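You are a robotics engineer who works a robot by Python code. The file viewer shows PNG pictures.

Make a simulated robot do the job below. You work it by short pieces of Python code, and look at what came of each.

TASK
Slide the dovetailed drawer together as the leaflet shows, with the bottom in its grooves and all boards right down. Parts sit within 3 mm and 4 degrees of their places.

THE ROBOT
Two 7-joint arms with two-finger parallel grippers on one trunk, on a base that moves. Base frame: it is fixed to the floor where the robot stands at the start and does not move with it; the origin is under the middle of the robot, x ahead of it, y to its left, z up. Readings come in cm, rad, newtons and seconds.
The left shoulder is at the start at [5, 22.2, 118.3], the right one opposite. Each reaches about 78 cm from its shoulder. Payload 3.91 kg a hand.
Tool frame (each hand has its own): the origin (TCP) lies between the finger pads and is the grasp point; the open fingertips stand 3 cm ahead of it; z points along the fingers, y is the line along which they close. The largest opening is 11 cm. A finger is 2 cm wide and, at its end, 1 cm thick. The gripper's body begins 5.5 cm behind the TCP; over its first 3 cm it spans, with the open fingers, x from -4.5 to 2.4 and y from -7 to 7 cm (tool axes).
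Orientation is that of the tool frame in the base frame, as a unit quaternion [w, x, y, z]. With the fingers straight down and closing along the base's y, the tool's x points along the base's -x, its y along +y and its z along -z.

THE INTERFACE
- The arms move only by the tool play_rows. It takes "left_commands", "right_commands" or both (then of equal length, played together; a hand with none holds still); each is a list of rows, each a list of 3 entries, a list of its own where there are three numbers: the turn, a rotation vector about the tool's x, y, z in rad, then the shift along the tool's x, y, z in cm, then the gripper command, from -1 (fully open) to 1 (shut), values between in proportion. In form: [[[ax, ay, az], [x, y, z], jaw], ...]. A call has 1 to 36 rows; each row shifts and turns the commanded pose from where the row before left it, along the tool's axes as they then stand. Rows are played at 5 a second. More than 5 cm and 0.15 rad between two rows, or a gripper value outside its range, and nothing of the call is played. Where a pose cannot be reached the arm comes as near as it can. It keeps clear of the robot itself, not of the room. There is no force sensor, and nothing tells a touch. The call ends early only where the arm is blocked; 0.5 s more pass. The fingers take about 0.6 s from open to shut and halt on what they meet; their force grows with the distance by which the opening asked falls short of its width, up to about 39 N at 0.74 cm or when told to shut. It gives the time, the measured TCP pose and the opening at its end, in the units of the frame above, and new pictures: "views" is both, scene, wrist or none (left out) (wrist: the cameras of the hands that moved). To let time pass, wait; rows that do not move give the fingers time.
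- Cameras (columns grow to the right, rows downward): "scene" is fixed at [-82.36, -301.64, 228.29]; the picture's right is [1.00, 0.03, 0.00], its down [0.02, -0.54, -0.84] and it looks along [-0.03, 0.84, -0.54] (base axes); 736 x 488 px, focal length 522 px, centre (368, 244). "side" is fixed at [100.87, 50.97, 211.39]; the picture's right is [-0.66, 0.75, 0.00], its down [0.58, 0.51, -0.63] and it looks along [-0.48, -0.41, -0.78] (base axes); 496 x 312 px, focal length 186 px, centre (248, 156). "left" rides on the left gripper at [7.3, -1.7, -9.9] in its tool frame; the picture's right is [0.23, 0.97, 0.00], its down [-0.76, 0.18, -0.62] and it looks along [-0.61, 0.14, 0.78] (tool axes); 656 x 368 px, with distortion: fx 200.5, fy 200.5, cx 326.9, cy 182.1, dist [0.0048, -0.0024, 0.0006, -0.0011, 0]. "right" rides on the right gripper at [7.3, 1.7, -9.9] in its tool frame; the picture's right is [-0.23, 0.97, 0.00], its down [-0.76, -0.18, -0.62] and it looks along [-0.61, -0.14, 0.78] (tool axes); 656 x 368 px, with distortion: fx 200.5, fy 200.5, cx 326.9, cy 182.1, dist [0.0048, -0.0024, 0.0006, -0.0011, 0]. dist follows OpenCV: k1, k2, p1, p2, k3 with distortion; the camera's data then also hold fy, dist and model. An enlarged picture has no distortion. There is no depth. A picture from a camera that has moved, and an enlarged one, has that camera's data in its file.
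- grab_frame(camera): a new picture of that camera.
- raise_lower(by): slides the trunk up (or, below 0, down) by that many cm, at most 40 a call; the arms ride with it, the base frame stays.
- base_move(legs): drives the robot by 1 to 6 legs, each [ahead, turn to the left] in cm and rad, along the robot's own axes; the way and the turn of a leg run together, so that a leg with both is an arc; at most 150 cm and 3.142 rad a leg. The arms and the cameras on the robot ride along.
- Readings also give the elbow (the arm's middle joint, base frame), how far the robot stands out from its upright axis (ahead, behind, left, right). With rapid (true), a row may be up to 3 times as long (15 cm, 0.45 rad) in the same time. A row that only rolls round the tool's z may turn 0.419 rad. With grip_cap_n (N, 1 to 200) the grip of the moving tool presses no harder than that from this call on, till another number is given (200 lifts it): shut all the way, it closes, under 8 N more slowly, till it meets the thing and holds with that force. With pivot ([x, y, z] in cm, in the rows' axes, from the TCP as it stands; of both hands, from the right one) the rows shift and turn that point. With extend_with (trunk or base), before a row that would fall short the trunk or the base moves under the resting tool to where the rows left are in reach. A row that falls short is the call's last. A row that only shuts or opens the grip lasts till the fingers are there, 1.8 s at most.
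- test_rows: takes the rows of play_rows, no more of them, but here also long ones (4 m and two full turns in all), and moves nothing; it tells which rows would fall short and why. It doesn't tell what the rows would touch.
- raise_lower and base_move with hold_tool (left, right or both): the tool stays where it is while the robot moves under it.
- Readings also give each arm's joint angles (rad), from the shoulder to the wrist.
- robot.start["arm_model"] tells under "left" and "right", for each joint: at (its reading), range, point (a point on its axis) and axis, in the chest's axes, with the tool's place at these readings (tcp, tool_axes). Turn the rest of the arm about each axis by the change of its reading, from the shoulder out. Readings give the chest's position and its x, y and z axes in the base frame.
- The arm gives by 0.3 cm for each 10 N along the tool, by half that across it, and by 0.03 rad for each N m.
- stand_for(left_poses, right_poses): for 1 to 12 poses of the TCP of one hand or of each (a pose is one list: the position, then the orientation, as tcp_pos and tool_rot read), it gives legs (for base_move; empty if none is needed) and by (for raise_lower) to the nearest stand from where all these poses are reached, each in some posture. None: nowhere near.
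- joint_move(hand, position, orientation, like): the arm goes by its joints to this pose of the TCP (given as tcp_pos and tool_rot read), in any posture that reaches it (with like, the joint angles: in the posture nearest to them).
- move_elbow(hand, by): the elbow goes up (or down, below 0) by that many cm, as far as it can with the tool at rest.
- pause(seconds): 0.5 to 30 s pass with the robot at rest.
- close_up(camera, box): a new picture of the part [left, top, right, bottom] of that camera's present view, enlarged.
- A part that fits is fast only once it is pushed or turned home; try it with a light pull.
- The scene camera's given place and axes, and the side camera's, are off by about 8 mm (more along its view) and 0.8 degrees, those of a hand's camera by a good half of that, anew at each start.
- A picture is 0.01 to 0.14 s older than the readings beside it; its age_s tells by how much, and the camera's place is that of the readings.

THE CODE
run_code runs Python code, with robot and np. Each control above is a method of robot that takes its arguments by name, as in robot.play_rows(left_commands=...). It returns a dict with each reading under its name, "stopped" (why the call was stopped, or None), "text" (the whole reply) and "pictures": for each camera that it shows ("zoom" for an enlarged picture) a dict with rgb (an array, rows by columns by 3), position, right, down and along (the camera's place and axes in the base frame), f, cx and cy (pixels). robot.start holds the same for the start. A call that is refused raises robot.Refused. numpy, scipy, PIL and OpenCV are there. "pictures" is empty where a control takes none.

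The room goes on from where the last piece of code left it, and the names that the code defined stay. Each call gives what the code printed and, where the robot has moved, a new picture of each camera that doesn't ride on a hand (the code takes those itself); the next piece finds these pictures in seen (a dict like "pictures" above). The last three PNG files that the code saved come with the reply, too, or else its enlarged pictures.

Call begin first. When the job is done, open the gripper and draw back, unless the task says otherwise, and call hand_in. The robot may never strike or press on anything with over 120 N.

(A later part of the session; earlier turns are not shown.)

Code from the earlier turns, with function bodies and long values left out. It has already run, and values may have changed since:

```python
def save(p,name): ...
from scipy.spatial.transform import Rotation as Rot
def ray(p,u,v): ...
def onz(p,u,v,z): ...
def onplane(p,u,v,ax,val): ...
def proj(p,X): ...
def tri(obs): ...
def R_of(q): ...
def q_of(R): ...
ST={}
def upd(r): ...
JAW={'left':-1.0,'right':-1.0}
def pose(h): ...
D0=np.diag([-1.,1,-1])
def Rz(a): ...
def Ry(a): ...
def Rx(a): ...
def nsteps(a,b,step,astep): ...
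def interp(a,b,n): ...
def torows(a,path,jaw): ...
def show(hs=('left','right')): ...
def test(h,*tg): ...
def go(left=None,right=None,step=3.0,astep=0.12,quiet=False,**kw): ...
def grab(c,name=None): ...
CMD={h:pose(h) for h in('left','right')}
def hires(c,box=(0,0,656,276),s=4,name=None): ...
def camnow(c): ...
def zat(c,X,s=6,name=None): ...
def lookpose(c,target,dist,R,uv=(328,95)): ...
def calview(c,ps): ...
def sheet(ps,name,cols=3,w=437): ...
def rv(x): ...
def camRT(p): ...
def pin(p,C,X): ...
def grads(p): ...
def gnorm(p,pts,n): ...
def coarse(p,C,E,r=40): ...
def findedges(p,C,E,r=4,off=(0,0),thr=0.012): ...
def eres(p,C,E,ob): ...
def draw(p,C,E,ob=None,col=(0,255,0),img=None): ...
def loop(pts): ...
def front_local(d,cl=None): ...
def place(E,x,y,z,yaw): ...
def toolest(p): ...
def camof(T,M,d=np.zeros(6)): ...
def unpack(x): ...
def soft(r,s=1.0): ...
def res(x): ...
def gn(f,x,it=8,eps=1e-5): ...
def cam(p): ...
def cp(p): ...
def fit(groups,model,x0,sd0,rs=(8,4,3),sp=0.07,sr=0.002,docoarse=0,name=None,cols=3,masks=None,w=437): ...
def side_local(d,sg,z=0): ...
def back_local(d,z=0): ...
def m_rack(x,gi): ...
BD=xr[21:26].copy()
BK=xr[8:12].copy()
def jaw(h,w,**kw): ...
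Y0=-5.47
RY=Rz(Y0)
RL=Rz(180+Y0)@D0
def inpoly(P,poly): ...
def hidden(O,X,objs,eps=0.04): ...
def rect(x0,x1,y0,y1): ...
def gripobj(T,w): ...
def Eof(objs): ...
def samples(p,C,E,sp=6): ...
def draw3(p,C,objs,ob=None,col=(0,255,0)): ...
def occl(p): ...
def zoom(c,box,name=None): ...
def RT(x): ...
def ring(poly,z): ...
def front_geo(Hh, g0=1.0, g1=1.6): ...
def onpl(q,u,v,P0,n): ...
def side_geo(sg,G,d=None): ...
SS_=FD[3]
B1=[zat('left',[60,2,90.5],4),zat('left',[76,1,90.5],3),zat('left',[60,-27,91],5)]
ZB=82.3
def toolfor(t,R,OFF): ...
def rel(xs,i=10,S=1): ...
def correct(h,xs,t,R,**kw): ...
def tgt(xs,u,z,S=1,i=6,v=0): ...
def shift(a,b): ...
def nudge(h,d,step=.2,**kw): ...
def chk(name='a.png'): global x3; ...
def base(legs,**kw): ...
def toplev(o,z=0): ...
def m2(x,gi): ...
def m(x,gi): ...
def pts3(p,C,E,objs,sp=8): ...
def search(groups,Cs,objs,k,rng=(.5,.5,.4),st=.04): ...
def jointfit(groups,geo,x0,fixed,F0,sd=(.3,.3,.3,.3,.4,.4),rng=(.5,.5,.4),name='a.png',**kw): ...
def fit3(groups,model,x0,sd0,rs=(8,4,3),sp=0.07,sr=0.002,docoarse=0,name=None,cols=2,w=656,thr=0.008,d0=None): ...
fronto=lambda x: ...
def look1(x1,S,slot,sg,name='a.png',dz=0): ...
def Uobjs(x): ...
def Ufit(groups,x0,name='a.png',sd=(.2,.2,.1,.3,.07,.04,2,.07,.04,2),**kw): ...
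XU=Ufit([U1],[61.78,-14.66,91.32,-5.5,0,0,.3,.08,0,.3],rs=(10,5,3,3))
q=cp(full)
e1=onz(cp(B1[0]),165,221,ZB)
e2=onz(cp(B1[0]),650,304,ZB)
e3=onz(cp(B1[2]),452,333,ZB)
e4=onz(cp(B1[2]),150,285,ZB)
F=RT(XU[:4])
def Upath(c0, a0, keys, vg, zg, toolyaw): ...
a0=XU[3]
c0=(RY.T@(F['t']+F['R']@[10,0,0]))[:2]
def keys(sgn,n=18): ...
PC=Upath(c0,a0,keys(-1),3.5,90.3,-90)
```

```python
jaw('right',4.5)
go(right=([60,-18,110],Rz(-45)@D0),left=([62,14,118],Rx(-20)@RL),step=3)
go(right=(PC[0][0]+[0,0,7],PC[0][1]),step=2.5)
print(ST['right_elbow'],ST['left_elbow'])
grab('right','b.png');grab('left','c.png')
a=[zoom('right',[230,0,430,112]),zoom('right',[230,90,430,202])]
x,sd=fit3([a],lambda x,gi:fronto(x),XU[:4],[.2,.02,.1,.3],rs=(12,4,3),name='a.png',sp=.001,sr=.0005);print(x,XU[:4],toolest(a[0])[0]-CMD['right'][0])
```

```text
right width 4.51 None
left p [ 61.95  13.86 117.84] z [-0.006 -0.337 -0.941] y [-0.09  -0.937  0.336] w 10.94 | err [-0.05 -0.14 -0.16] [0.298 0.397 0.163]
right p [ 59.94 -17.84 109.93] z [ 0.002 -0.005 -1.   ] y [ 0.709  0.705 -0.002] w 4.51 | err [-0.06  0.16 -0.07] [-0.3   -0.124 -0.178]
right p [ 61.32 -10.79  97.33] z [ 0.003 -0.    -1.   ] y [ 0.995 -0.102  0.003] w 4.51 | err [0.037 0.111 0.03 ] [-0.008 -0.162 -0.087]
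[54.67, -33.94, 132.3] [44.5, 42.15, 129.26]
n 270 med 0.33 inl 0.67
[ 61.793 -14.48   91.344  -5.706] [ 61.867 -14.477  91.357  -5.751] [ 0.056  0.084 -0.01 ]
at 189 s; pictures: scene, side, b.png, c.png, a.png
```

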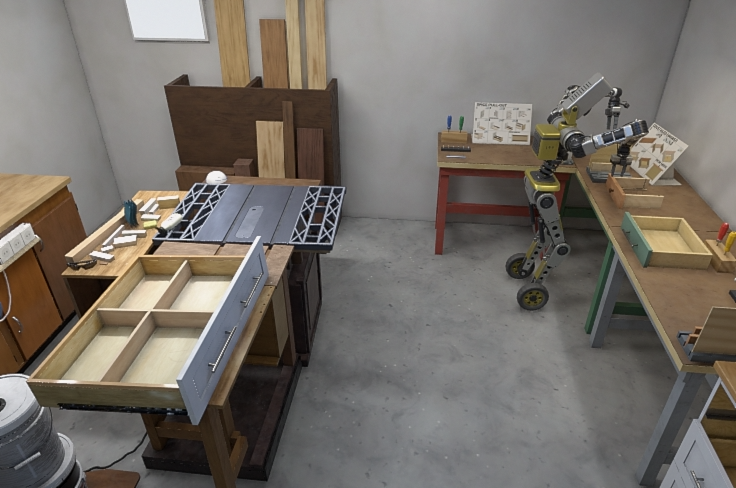

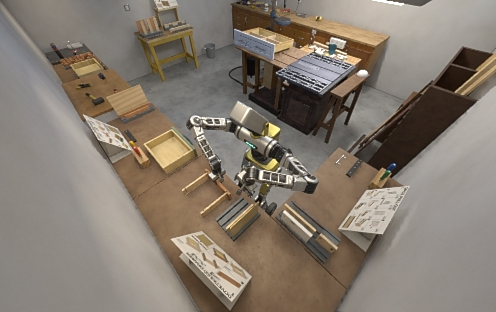

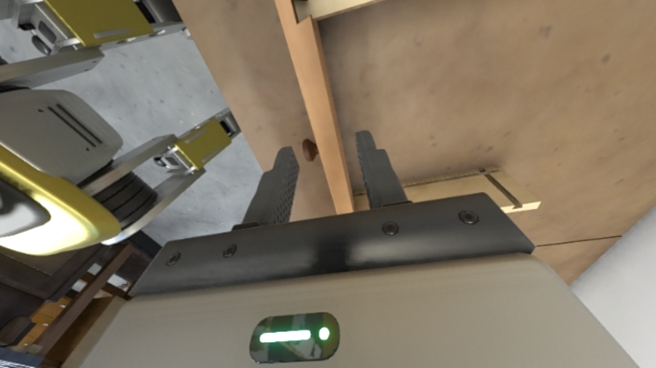

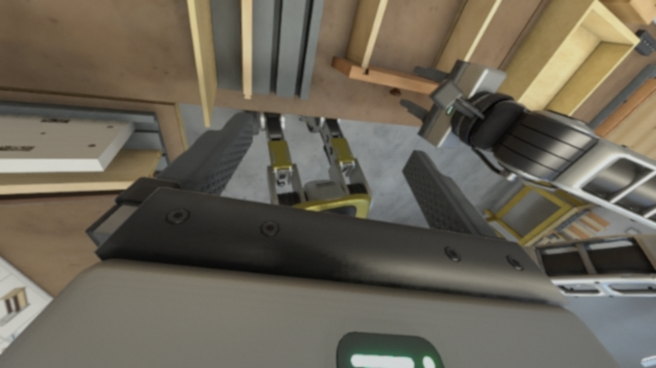

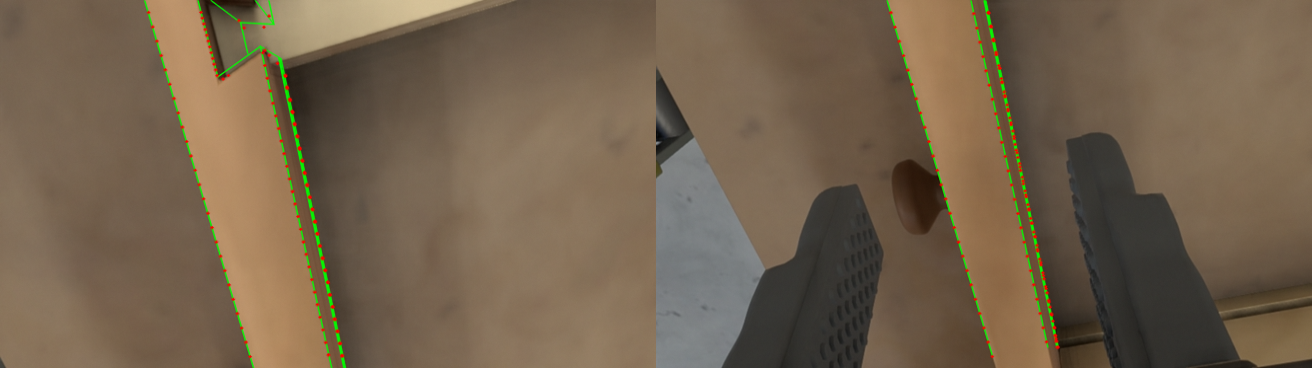

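```python
go(right=(PC[0][0]+[-.12,0,0],PC[0][1]),step=1.2)
jaw('right',0)
def follow(h,poses,step=.5,astep=.03):
    path=[];a=CMD[h]
    for b in poses: path+=interp(a,b,nsteps(a,b,step,astep)); a=b
    for i in range(0,len(path),36):
        r=upd(robot.play_rows(**{h+'_commands':torows(CMD[h],path[i:i+36],JAW[h])})); CMD[h]=path[i:i+36][-1]
        if r['stopped']: print(r['text']); CMD[h]=pose(h); raise RuntimeError('stopped')
    show([h])
nudge('right',[0,0,.1],step=.1)
up=np.array([0,0,.1])
go(left=([70,12,120],Rx(-25)@Ry(-10)@RL))
follow('right',[(p+up,R) for p,R in PC[1:4]])
grab('left','a.png');zoom('side',[165,150,255,240],'b.png');print(ST['right_elbow'])
```

```text
right p [ 61.2  -10.74  90.24] z [ 0.003 -0.    -1.   ] y [ 0.995 -0.1    0.003] w 4.51 | err [ 0.037  0.161 -0.06 ] [-0.008 -0.162 -0.002]
right width 1.9 None
right p [ 61.19 -10.75  90.26] z [ 0.001 -0.001 -1.   ] y [ 0.995 -0.1    0.001] w 1.9 | err [ 0.027  0.151 -0.14 ] [-0.085 -0.077 -0.002]
left p [ 70.02  12.12 119.65] z [ 0.167 -0.418 -0.893] y [-0.094 -0.908  0.407] w 10.94 | err [ 0.02  0.12 -0.35] [-0.071  0.353 -0.137]
right p [ 62.95 -10.91  90.24] z [ 0.004  0.002 -1.   ] y [ 0.817 -0.577  0.002] w 1.9 | err [ 0.083  0.121 -0.16 ] [ 0.105 -0.204  0.474]
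[56.88, -34.23, 125.18]
at 197 s; pictures: scene, side, a.png, b.png
```

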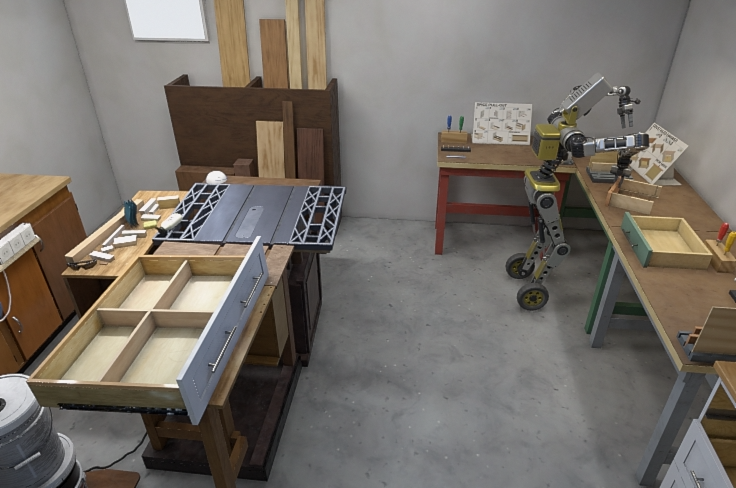

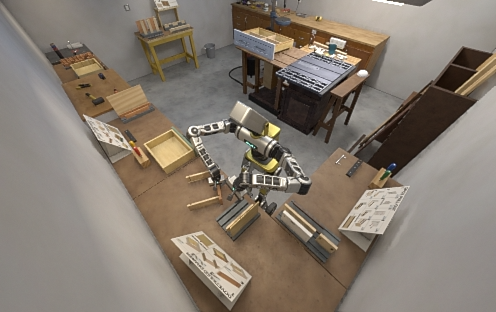

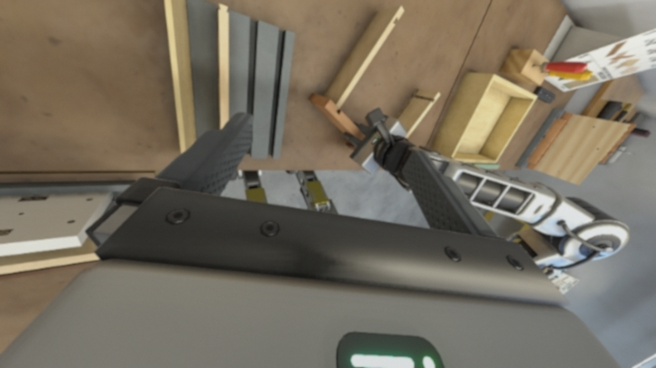

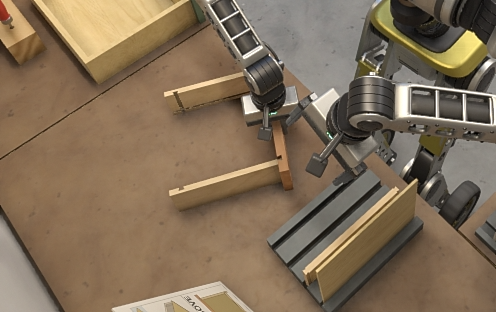

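```python
follow('right',[(p+up,R) for p,R in PC[4:11]])
grab('left','a.png');zoom('side',[165,150,255,240],'b.png');print(ST['right_elbow'])
```

```text
right p [ 74.6  -12.87  90.35] z [ 0. -0. -1.] y [-0.26  -0.966  0.   ] w 1.9 | err [ 0.242  0.123 -0.05 ] [0.    0.    0.534]
[58.17, -32.16, 122.83]
at 206 s; pictures: scene, side, a.png, b.png
```

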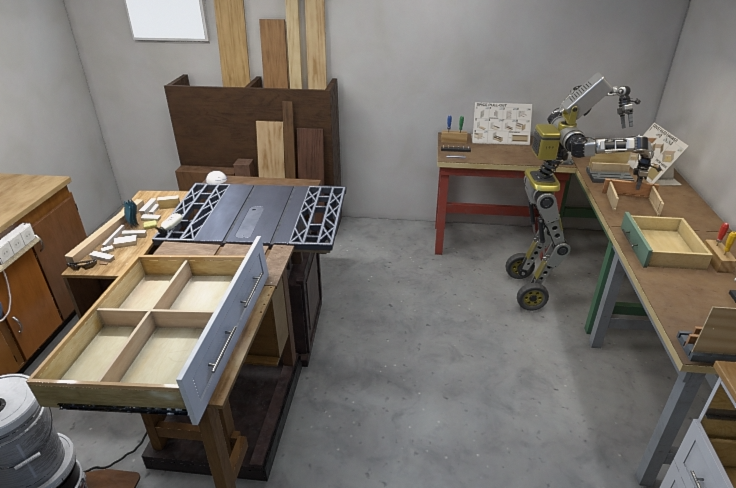

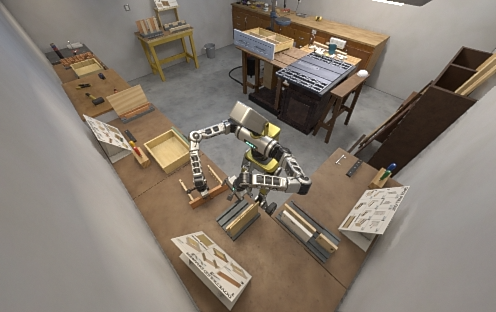

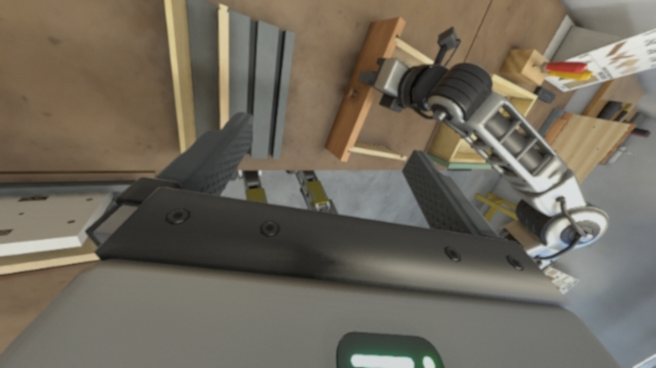

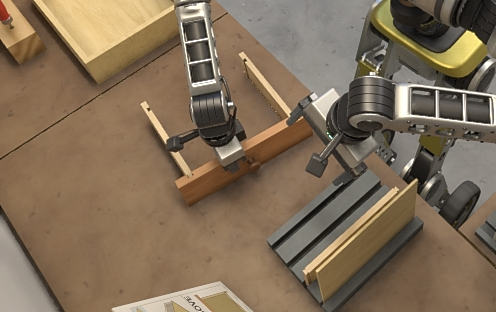

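```python
follow('right',[(p+up,R) for p,R in PC[11:]])
go(left=([56,4,116],Rx(-20)@Ry(-10)@RL))
grab('left','a.png');zoom('side',[165,150,255,240],'b.png');print(ST['right_elbow'],ST['right_joint angles'])
```

```text
right p [ 72.99 -25.4   90.31] z [-0.    -0.006 -1.   ] y [-0.997  0.083 -0.   ] w 1.9 | err [ 0.155  0.159 -0.09 ] [-0.324  0.015  0.688]
left p [ 55.8    3.85 115.89] z [ 0.169 -0.336 -0.927] y [-0.096 -0.941  0.323] w 10.94 | err [-0.2  -0.15 -0.11] [ 0.106  0.199 -0.176]
[53.59, -42.51, 122.37] [1.792, 0.654, -2.211, 1.555, -1.367, 1.084, 2.45]
at 218 s; pictures: scene, side, a.png, b.png
```

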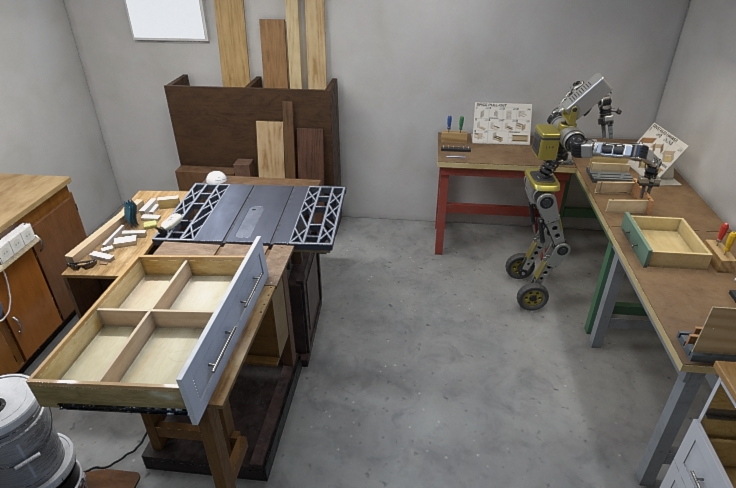

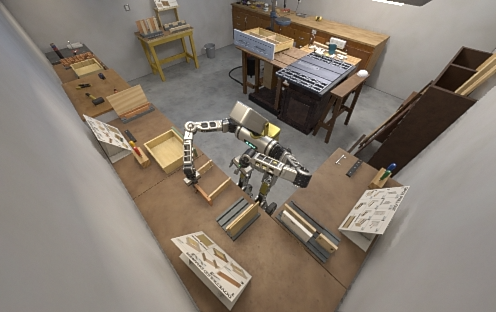

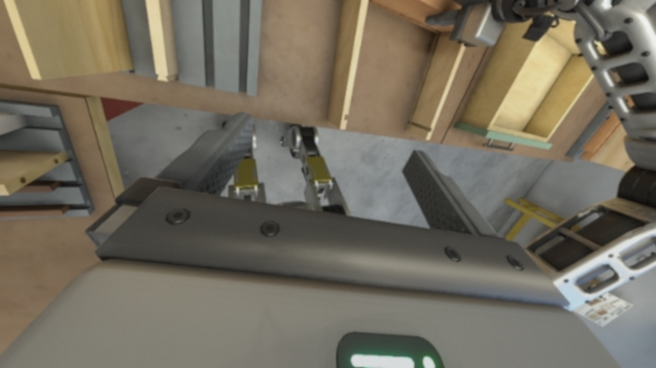

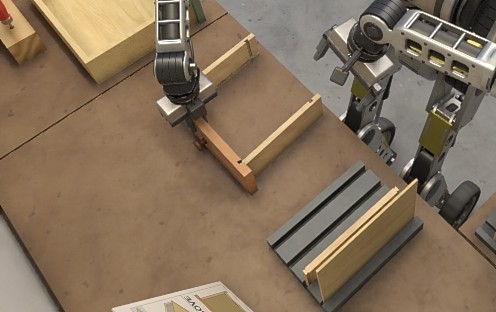

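```python
go(left=([63,-4,117],Rx(-18)@Ry(-12)@RL))
def Upts(x):
    F=RT(x[:4]); return [F['t']+F['R']@[u,v,-3] for u,v in((0,SS_),(0,-SS_),(20,SS_),(20,-SS_))]
def score(groups,Cs,objs,ks):
    sc=0;n=0
    for g,C in zip(groups,Cs):
        for p in g:
            X,N=pts3(p,C,Eof([objs[k] for k in ks]),objs+occl(p))
            if len(X): sc+=np.minimum(gnorm(p,pin(p,C,X),N),.05).sum();n+=len(X)
    return sc/max(n,1)
def Umeasure(groups,x0,yr=9,name='a.png',**kw):
    x=np.array(x0,float)
    def mf(x4,gi):
        o=Uobjs(np.r_[x4,x[4:]]); return [o[0]]+[dict(k,E=np.zeros((0,2,3))) for k in o[1:]]
    x[:4],_=fit3(groups,mf,x[:4],[.3,.3,.05,.7],rs=(14,6,3),docoarse=20)
    Cs=fit3.C;d0=fit3.d.copy()
    for k,i in((1,6),(2,9)):
        ys=x[i]+np.arange(-yr,yr+.01,.12);sc=[]
        for y in ys:
            xx=x.copy();xx[i]=y; o=Uobjs(xx); o[k]=dict(o[k],E=o[k]['E'][12:24]); sc.append(score(groups,Cs,[o[k]],[0]))
        x[i]=ys[np.argmax(sc)];print('yaw',x[i].round(2),np.max(sc).round(3),np.median(sc).round(3))
    return Ufit(groups,x,name=name,sd=(.2,.2,.1,.3,.1,.05,1,.1,.05,1),rs=(6,4,3),d0=d0,**kw)
tp,tR=toolest(zat('right',[70,-25,85],2)); yaw=np.degrees(np.arctan2(tR[1,1],tR[0,1])); 
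fo=tp+Rz(yaw)@[.94,-3.5,0]; x0=np.array([fo[0],fo[1],91.35,yaw,.08,0,3,.08,0,3]);print(x0)
grab('left','b.png')
U2=[zat('left',X,4) for X in Upts(x0)]
XU2=Umeasure([U2],x0)
```

```text
left p [ 63.05  -3.98 116.84] z [ 0.204 -0.301 -0.932] y [-0.087 -0.953  0.289] w 10.94 | err [ 0.05  0.02 -0.16] [0.031 0.33  0.248]
[ 72.4   -21.806  91.35  175.349   0.08    0.      3.      0.08    0.      3.   ]
n 222 med 0.27 inl 0.68
yaw 3.0 0.05 0.012
yaw 3.84 0.048 0.02
n 647 med 0.24 inl 0.71
[ 72.477 -21.412  91.347 175.685   0.058  -0.003   3.457   0.052   0.023   3.753]
[0.077 0.073 0.062 0.111 0.031 0.035 0.107 0.02  0.01  0.055]
at 220 s; pictures: scene, side, b.png, a.png
```

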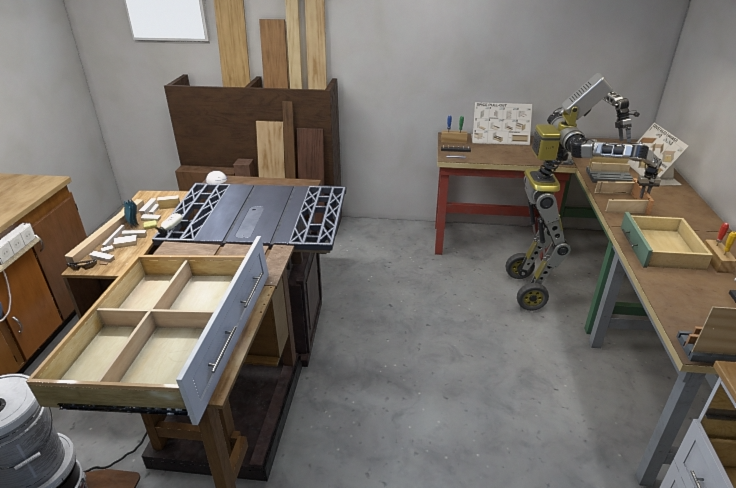

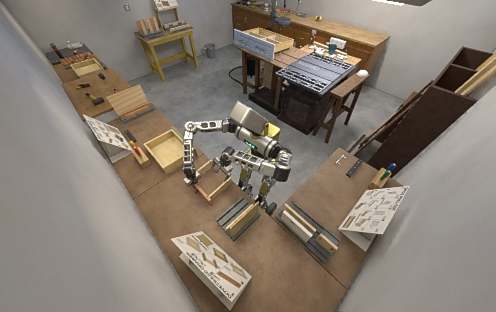

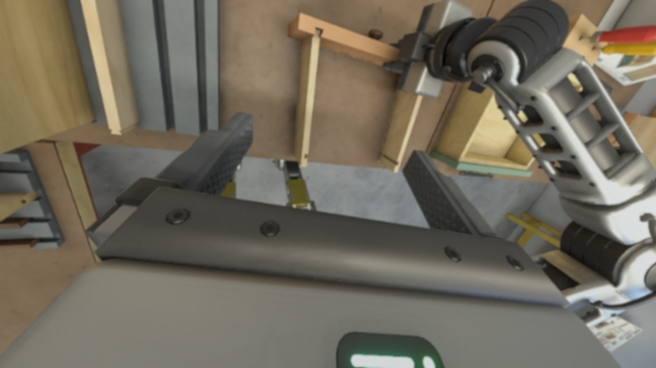

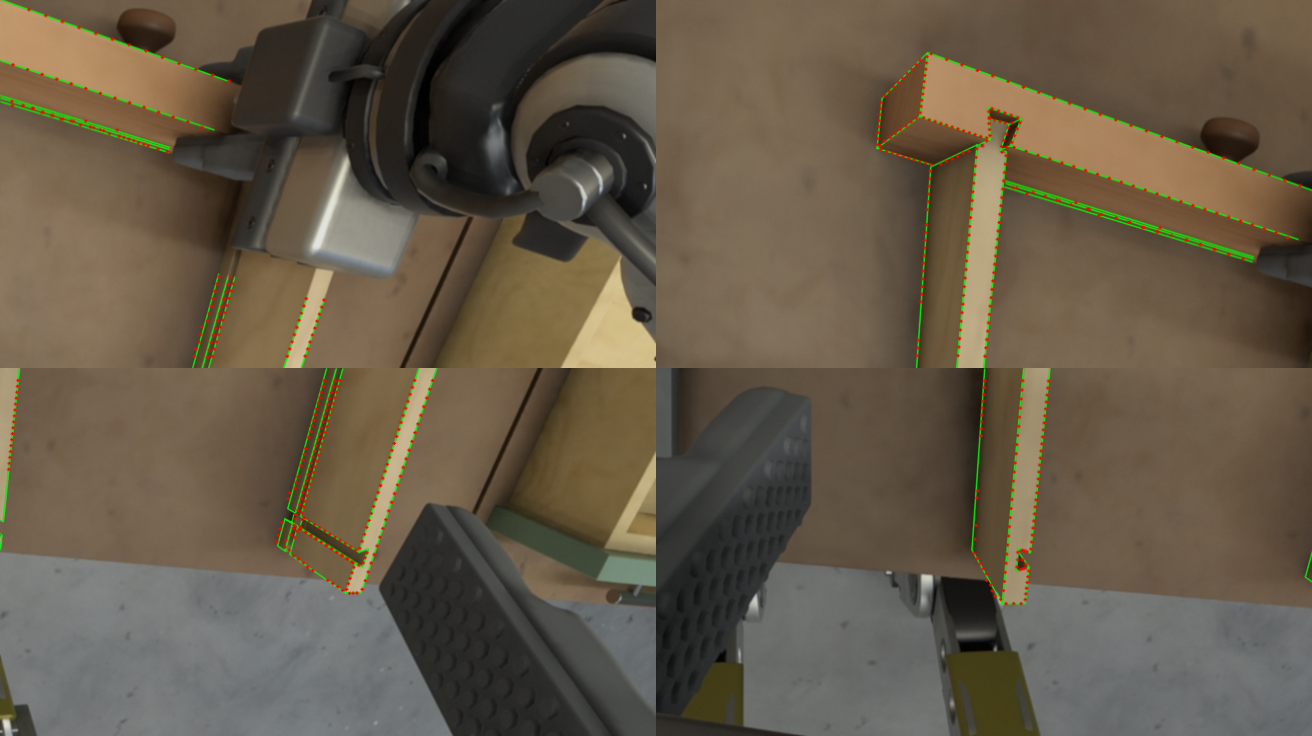

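```python
F=RT(XU2[:4])
nudge('right',F['R']@[0,1.0,0],step=.12)
nudge('right',[0,0,-.25],step=.1)
x0=XU2.copy();x0[:3]+=F['R']@[0,1,0];x0[6]=0;x0[9]=0
U2=[zat('left',X,4) for X in Upts(x0)]
XU2=Umeasure([U2],x0,yr=3)
```

```text
right p [ 72.83 -26.61  90.3 ] z [-0.    -0.008 -1.   ] y [-0.997  0.081 -0.   ] w 1.9 | err [ 0.07  -0.053 -0.1  ] [-0.486  0.023  0.85 ]
right p [ 72.85 -26.63  90.25] z [-0.    -0.006 -1.   ] y [-0.997  0.083 -0.   ] w 1.9 | err [ 0.09  -0.073  0.1  ] [-0.324  0.015  0.688]
n 228 med 0.28 inl 0.7
yaw 0.24 0.05 0.018
yaw 0.96 0.048 0.024
n 670 med 0.25 inl 0.73
[ 72.28  -22.517  91.268 175.58    0.078  -0.02    0.869   0.068  -0.022   1.111]
[0.078 0.073 0.062 0.111 0.031 0.034 0.105 0.022 0.01  0.059]
at 223 s; pictures: scene, side, a.png
```

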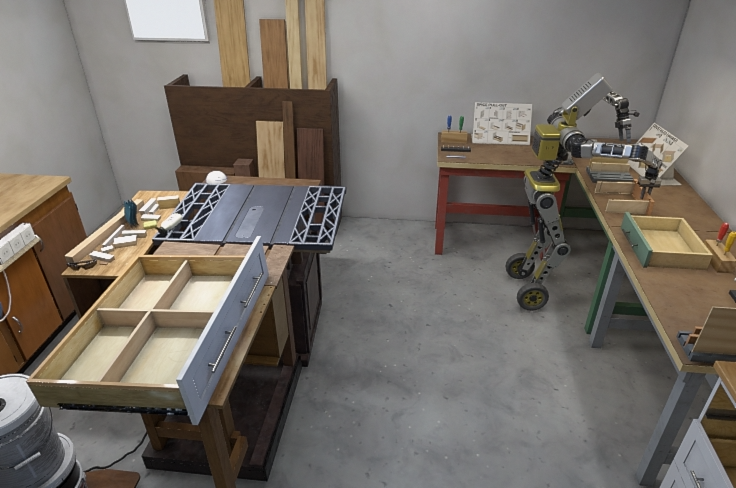

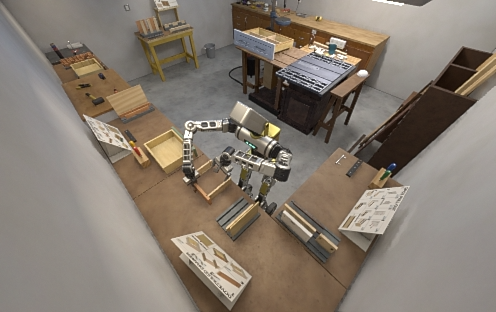

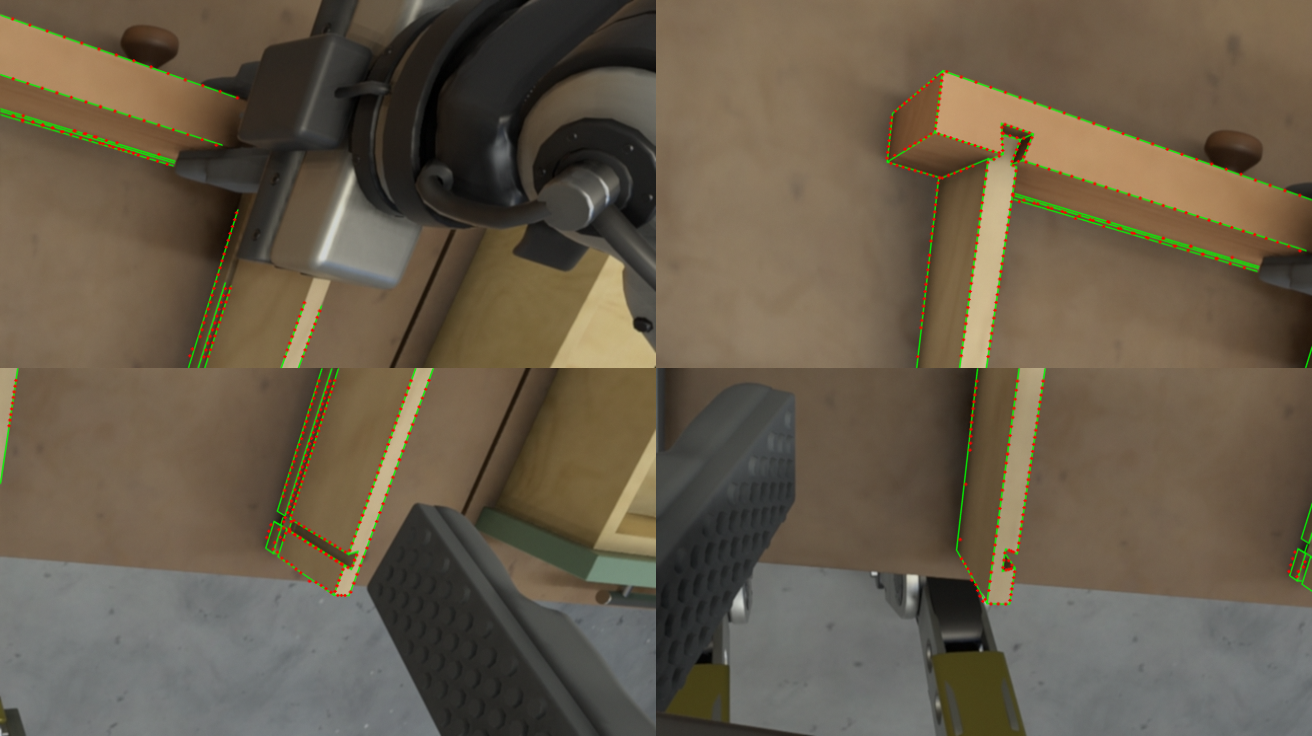

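```python
nudge('right',F['R']@[0,.17,.05],step=.1)
jaw('right',2.5);jaw('right',4.5)
nudge('right',[0,0,8],step=1.5)
go(right=([62,-30,112],Rz(-230)@D0)); go(right=([60,-28,116],Rz(Y0-180)@Ry(12)@D0))
go(left=([64,8,122],Rx(12)@Ry(-15)@RL))
grab('left','b.png')
pc=[[57.5,22.2,102.4],[81,20,102.4],[57.5,22.2,86],[81,20,86]]
PL1=[zat('left',X,4) for X in pc]
sheet(PL1,'a.png',2,656)
```

```text
right p [ 72.85 -26.63  90.25] z [-0.    -0.006 -1.   ] y [-0.997  0.083 -0.   ] w 1.9 | err [0.103 0.096 0.05 ] [-0.324  0.015  0.688]
right width 2.49 None
right width 4.51 None
right p [ 73.07 -26.75  98.2 ] z [ 0.001  0.001 -1.   ] y [-0.997  0.081 -0.001] w 4.51 | err [ 0.323 -0.024  0.   ] [ 0.077 -0.085  0.85 ]
right p [ 62.16 -29.89 112.04] z [ 0.003  0.007 -1.   ] y [-0.761 -0.649 -0.007] w 4.51 | err [0.16 0.11 0.04] [ 0.415 -0.194  0.458]
right p [ 60.27 -27.95 115.96] z [ 0.21  -0.025 -0.977] y [-0.089 -0.996  0.007] w 4.51 | err [ 0.27  0.05 -0.04] [-0.393 -0.167  0.356]
left p [ 64.11   8.21 121.9 ] z [ 0.255  0.2   -0.946] y [-0.091 -0.969 -0.229] w 10.94 | err [ 0.11  0.21 -0.1 ] [-0.087  0.201  0.093]
at 232 s; pictures: scene, side, b.png, a.png
```

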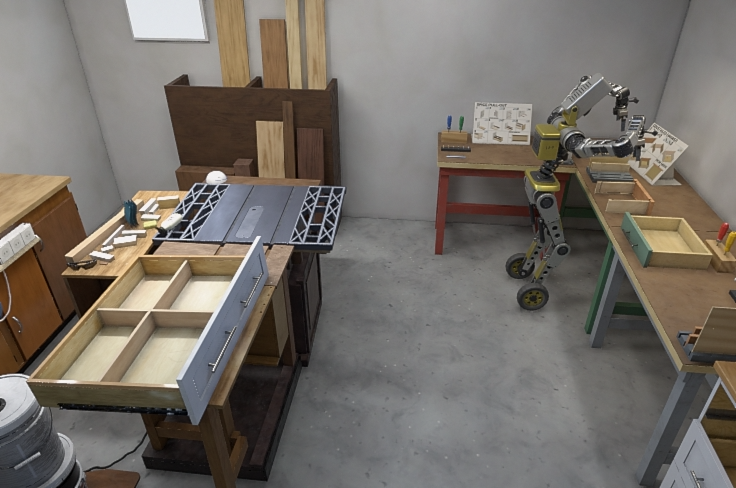

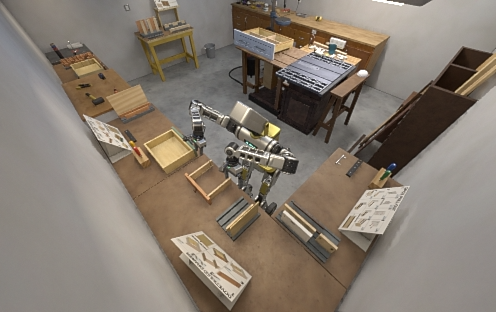

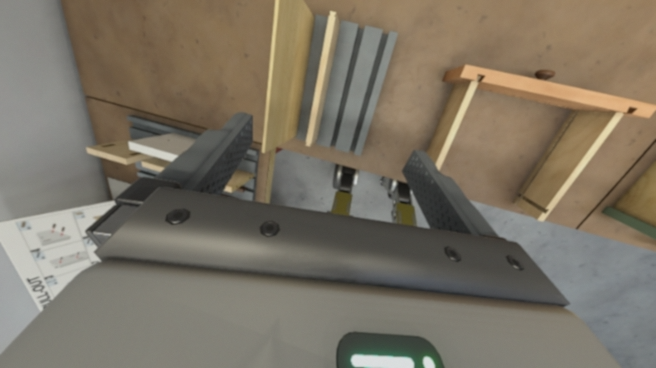

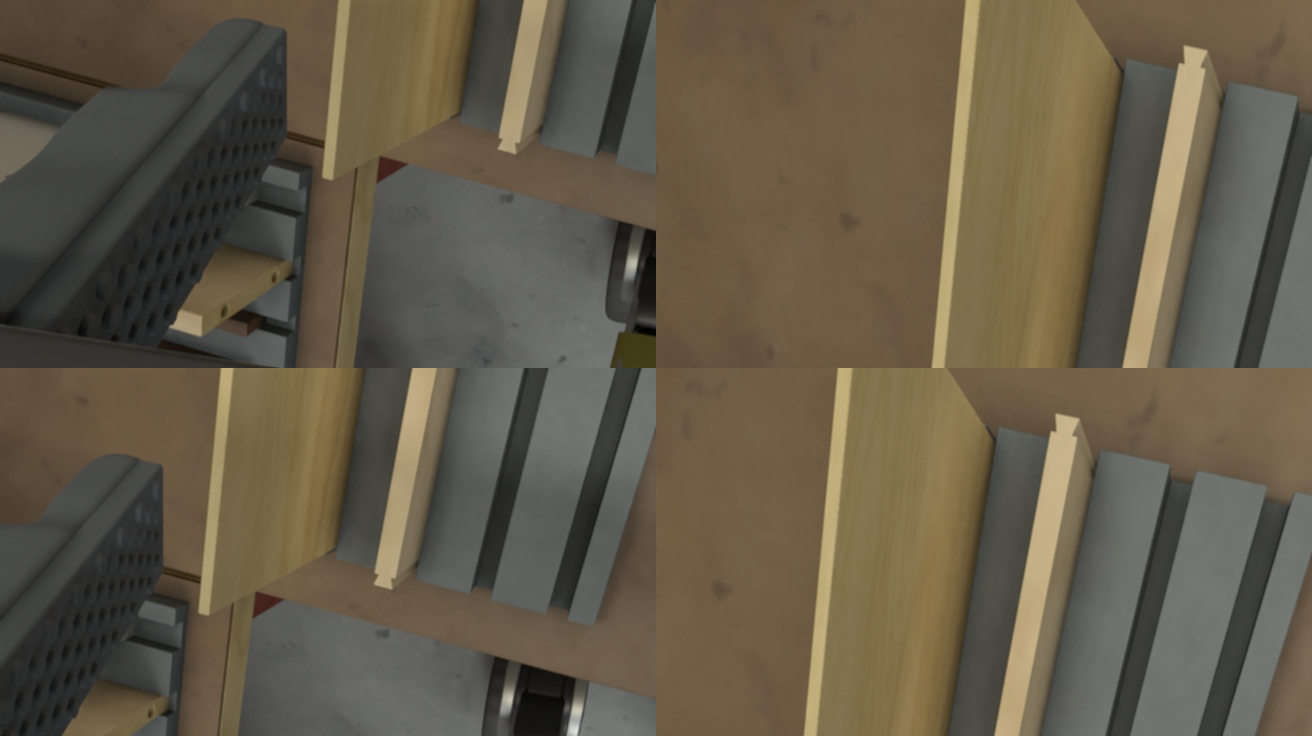

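```python
go(left=([71,10,124],Rx(12)@Ry(-15)@RL))
PL2=[zat('left',X,4) for X in pc[:2]]+[zat('left',[57.5,17.7,91],5),zat('left',[80.5,15.5,91],5)]
go(left=([66,-2,118],Rx(40)@Ry(-12)@RL))
PL3=[zat('left',X,4) for X in pc]
sheet(PL2[:2]+PL3[:2],'a.png',2,656)
go(left=([62,8,120],Rx(10)@RL))
x0=XU2.copy();x0[:3]+=F['R']@[0,.17,0];x0[6]-=.5;x0[9]-=.5
U3=[zat('right',X,4) for X in Upts(x0)]
XU3=Umeasure([U3],x0,yr=2,name='b.png')
```

```text
left p [ 70.82  10.16 123.82] z [ 0.253  0.2   -0.947] y [-0.092 -0.969 -0.229] w 10.94 | err [-0.18  0.16 -0.18] [-0.08   0.314  0.106]
left p [ 66.19  -1.94 117.83] z [ 0.21   0.628 -0.75 ] y [-0.094 -0.75  -0.654] w 10.94 | err [ 0.19  0.06 -0.17] [-0.06  -0.086 -0.121]
left p [ 61.85   7.83 119.91] z [ 0.004  0.171 -0.985] y [-0.096 -0.981 -0.171] w 10.94 | err [-0.15 -0.17 -0.09] [-0.132 -0.236 -0.074]
n 297 med 0.12 inl 0.8
yaw 0.65 0.047 0.031
yaw 1.61 0.047 0.03
n 746 med 0.15 inl 0.73
[ 72.307 -22.82   91.283 175.625   0.027  -0.018   0.867   0.074   0.012   1.091]
[0.069 0.073 0.059 0.108 0.016 0.01  0.051 0.016 0.012 0.05 ]
at 236 s; pictures: scene, side, a.png, b.png
```

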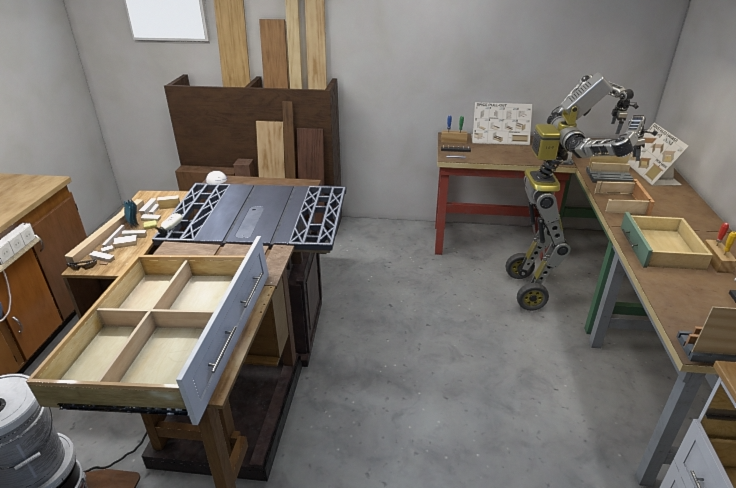

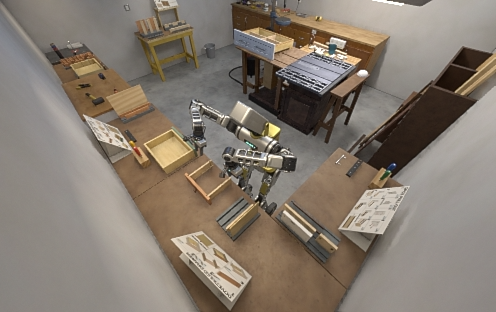

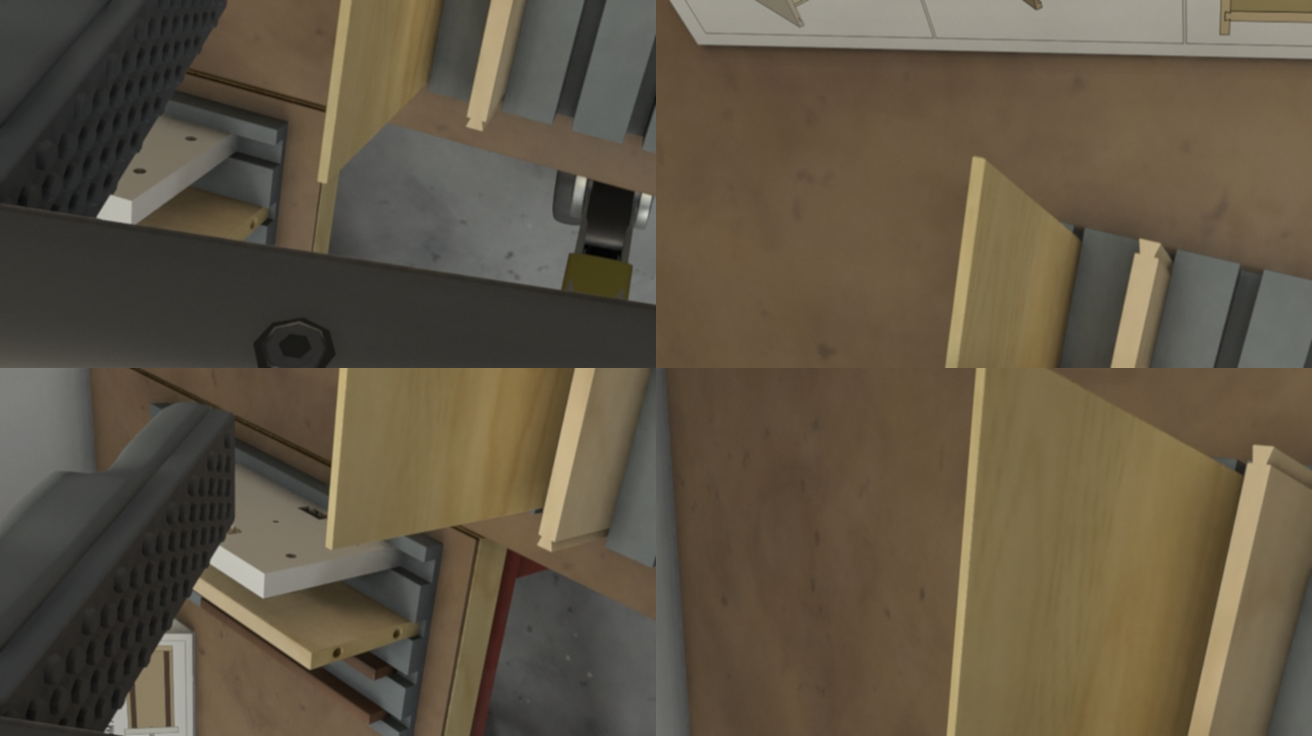

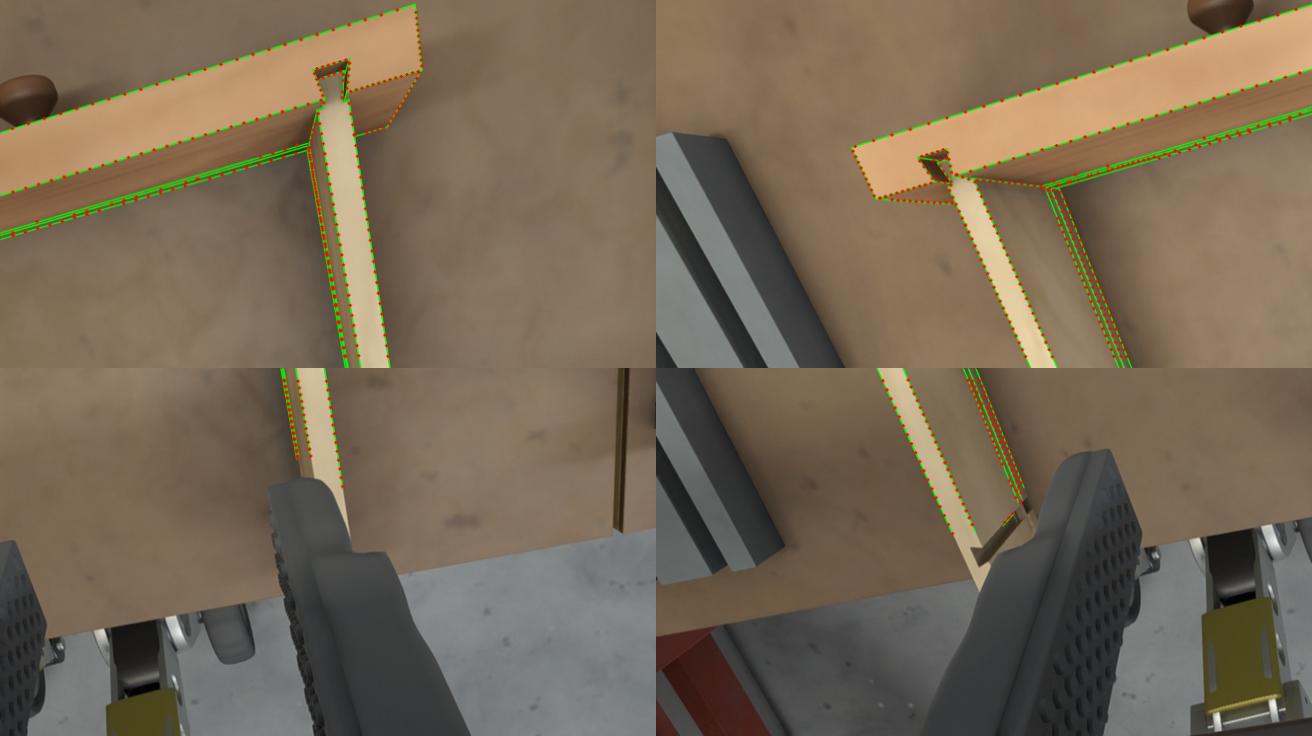

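```python
a,_=tri([(cp(PL1[0]),333,179),(cp(PL3[0]),335,180),(cp(PL2[0]),327,183)]);print(a,_)
b=onz(cp(PL2[1]),329,158,a[2]);print(b,np.linalg.norm(a-b))
def box_geo(x0,x1,y0,y1,z0,z1,bottom=True):
    r=rect(x0,x1,y0,y1);E=ring(r,z1)+(ring(r,z0) if bottom else [])+[((p,q,z0),(p,q,z1)) for p,q in r]
    return dict(E=np.array(E,float),P=[(r,z0,z1)])
def mp(x,gi): return [dict(**box_geo(-x[6]/2,x[6]/2,-x[7]/2,x[7]/2,-16.5,0,False),**RT(x[:6])),dict(E=back_local(BD),P=[(back_local(BD)[:,0,:2],-8,0)],**RT(BK))]
c=(a+b)/2+RY@[0,.25,0]
xp,sd=fit3([PL1,PL2,PL3],mp,[*c,Y0,0,0,np.linalg.norm(a-b),.5],[.3,.3,.3,.3,.05,.5,.3,.1],rs=(8,5,3,3),docoarse=8,name='a.png',cols=4,w=400)
print(xp,sd,sep='\n')
```

```text
[ 57.684  22.362 102.008] [0.03, 0.12, 0.11]
[ 81.29   20.196 102.008] 23.70506654732747
n 1538 med 0.14 inl 0.98
[ 69.38   21.32  102.364  -5.476  -0.04   -0.103  23.553   0.488]
[0.012 0.017 0.022 0.027 0.037 0.086 0.022 0.004]
at 236 s; pictures: a.png
```

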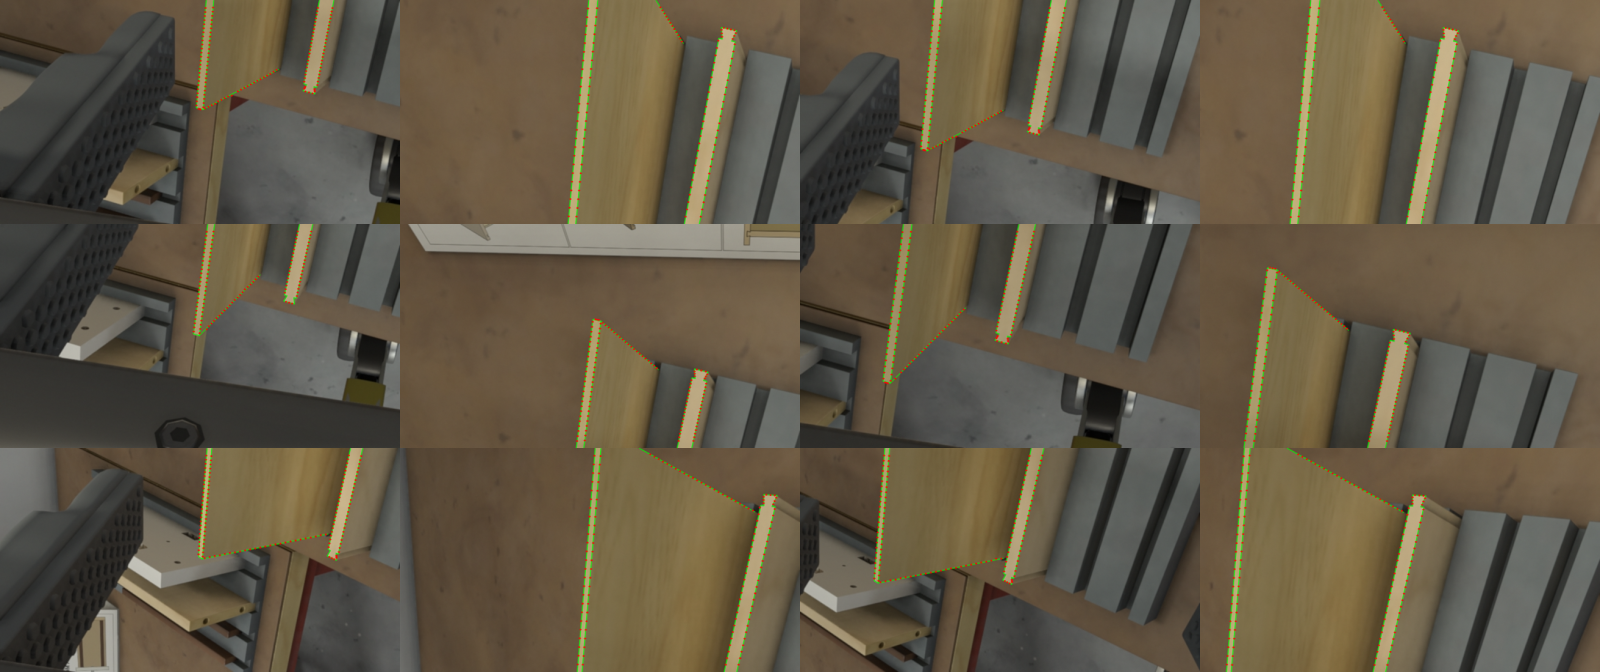

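```python
PW,PT,PLn=23.55,.49,19.27
def sidegrip(h,X,S,u=16,dv=0,flip=False):
    F=RT(X[:4]); return F['t']+F['R']@[u,S*SS_+dv,-2.7],Rz(X[3]+(0 if flip else -180))@D0
jaw('right',8)
go(right=([57,-32,112],Rz(-90)@D0),step=4,astep=.14)
gp=sidegrip('right',XU3,1)
go(right=(gp[0]+[0,0,16],gp[1]),step=4,astep=.14)
grab('right','b.png')
U4=[zat('right',X,4) for X in Upts(XU3)]
XU4=Ufit([U4],XU3,sd=(.2,.2,.1,.3,.1,.05,.5,.1,.05,.5),rs=(10,5,3),sp=.001,sr=.0007)
er=toolest(U4[0]); print(er[0]-CMD['right'][0],np.degrees(Rot.from_matrix(er[1]@CMD['right'][1].T).as_rotvec()),ST['right_elbow'])
```

```text
right width 7.97 None
right p [ 57.28 -32.   111.86] z [-0.001  0.001 -1.   ] y [ 1.     0.011 -0.001] w 7.97 | err [ 0.28  0.   -0.14] [0.081 0.081 0.648]
right p [ 55.63 -33.5  104.52] z [ 0.     0.002 -1.   ] y [0.068 0.998 0.002] w 7.97 | err [ 0.183 -0.055 -0.063] [ 0.115 -0.004  0.477]
n 800 med 0.29 inl 0.68
[ 72.184 -22.709  91.231 175.443   0.007   0.002   1.166   0.087  -0.015   1.265]
[0.018 0.019 0.017 0.066 0.02  0.012 0.059 0.013 0.015 0.061]
[ 0.176 -0.034 -0.092] [0.076 0.081 0.442] [35.81, -54.43, 120.75]
at 242 s; pictures: scene, side, b.png, a.png
```

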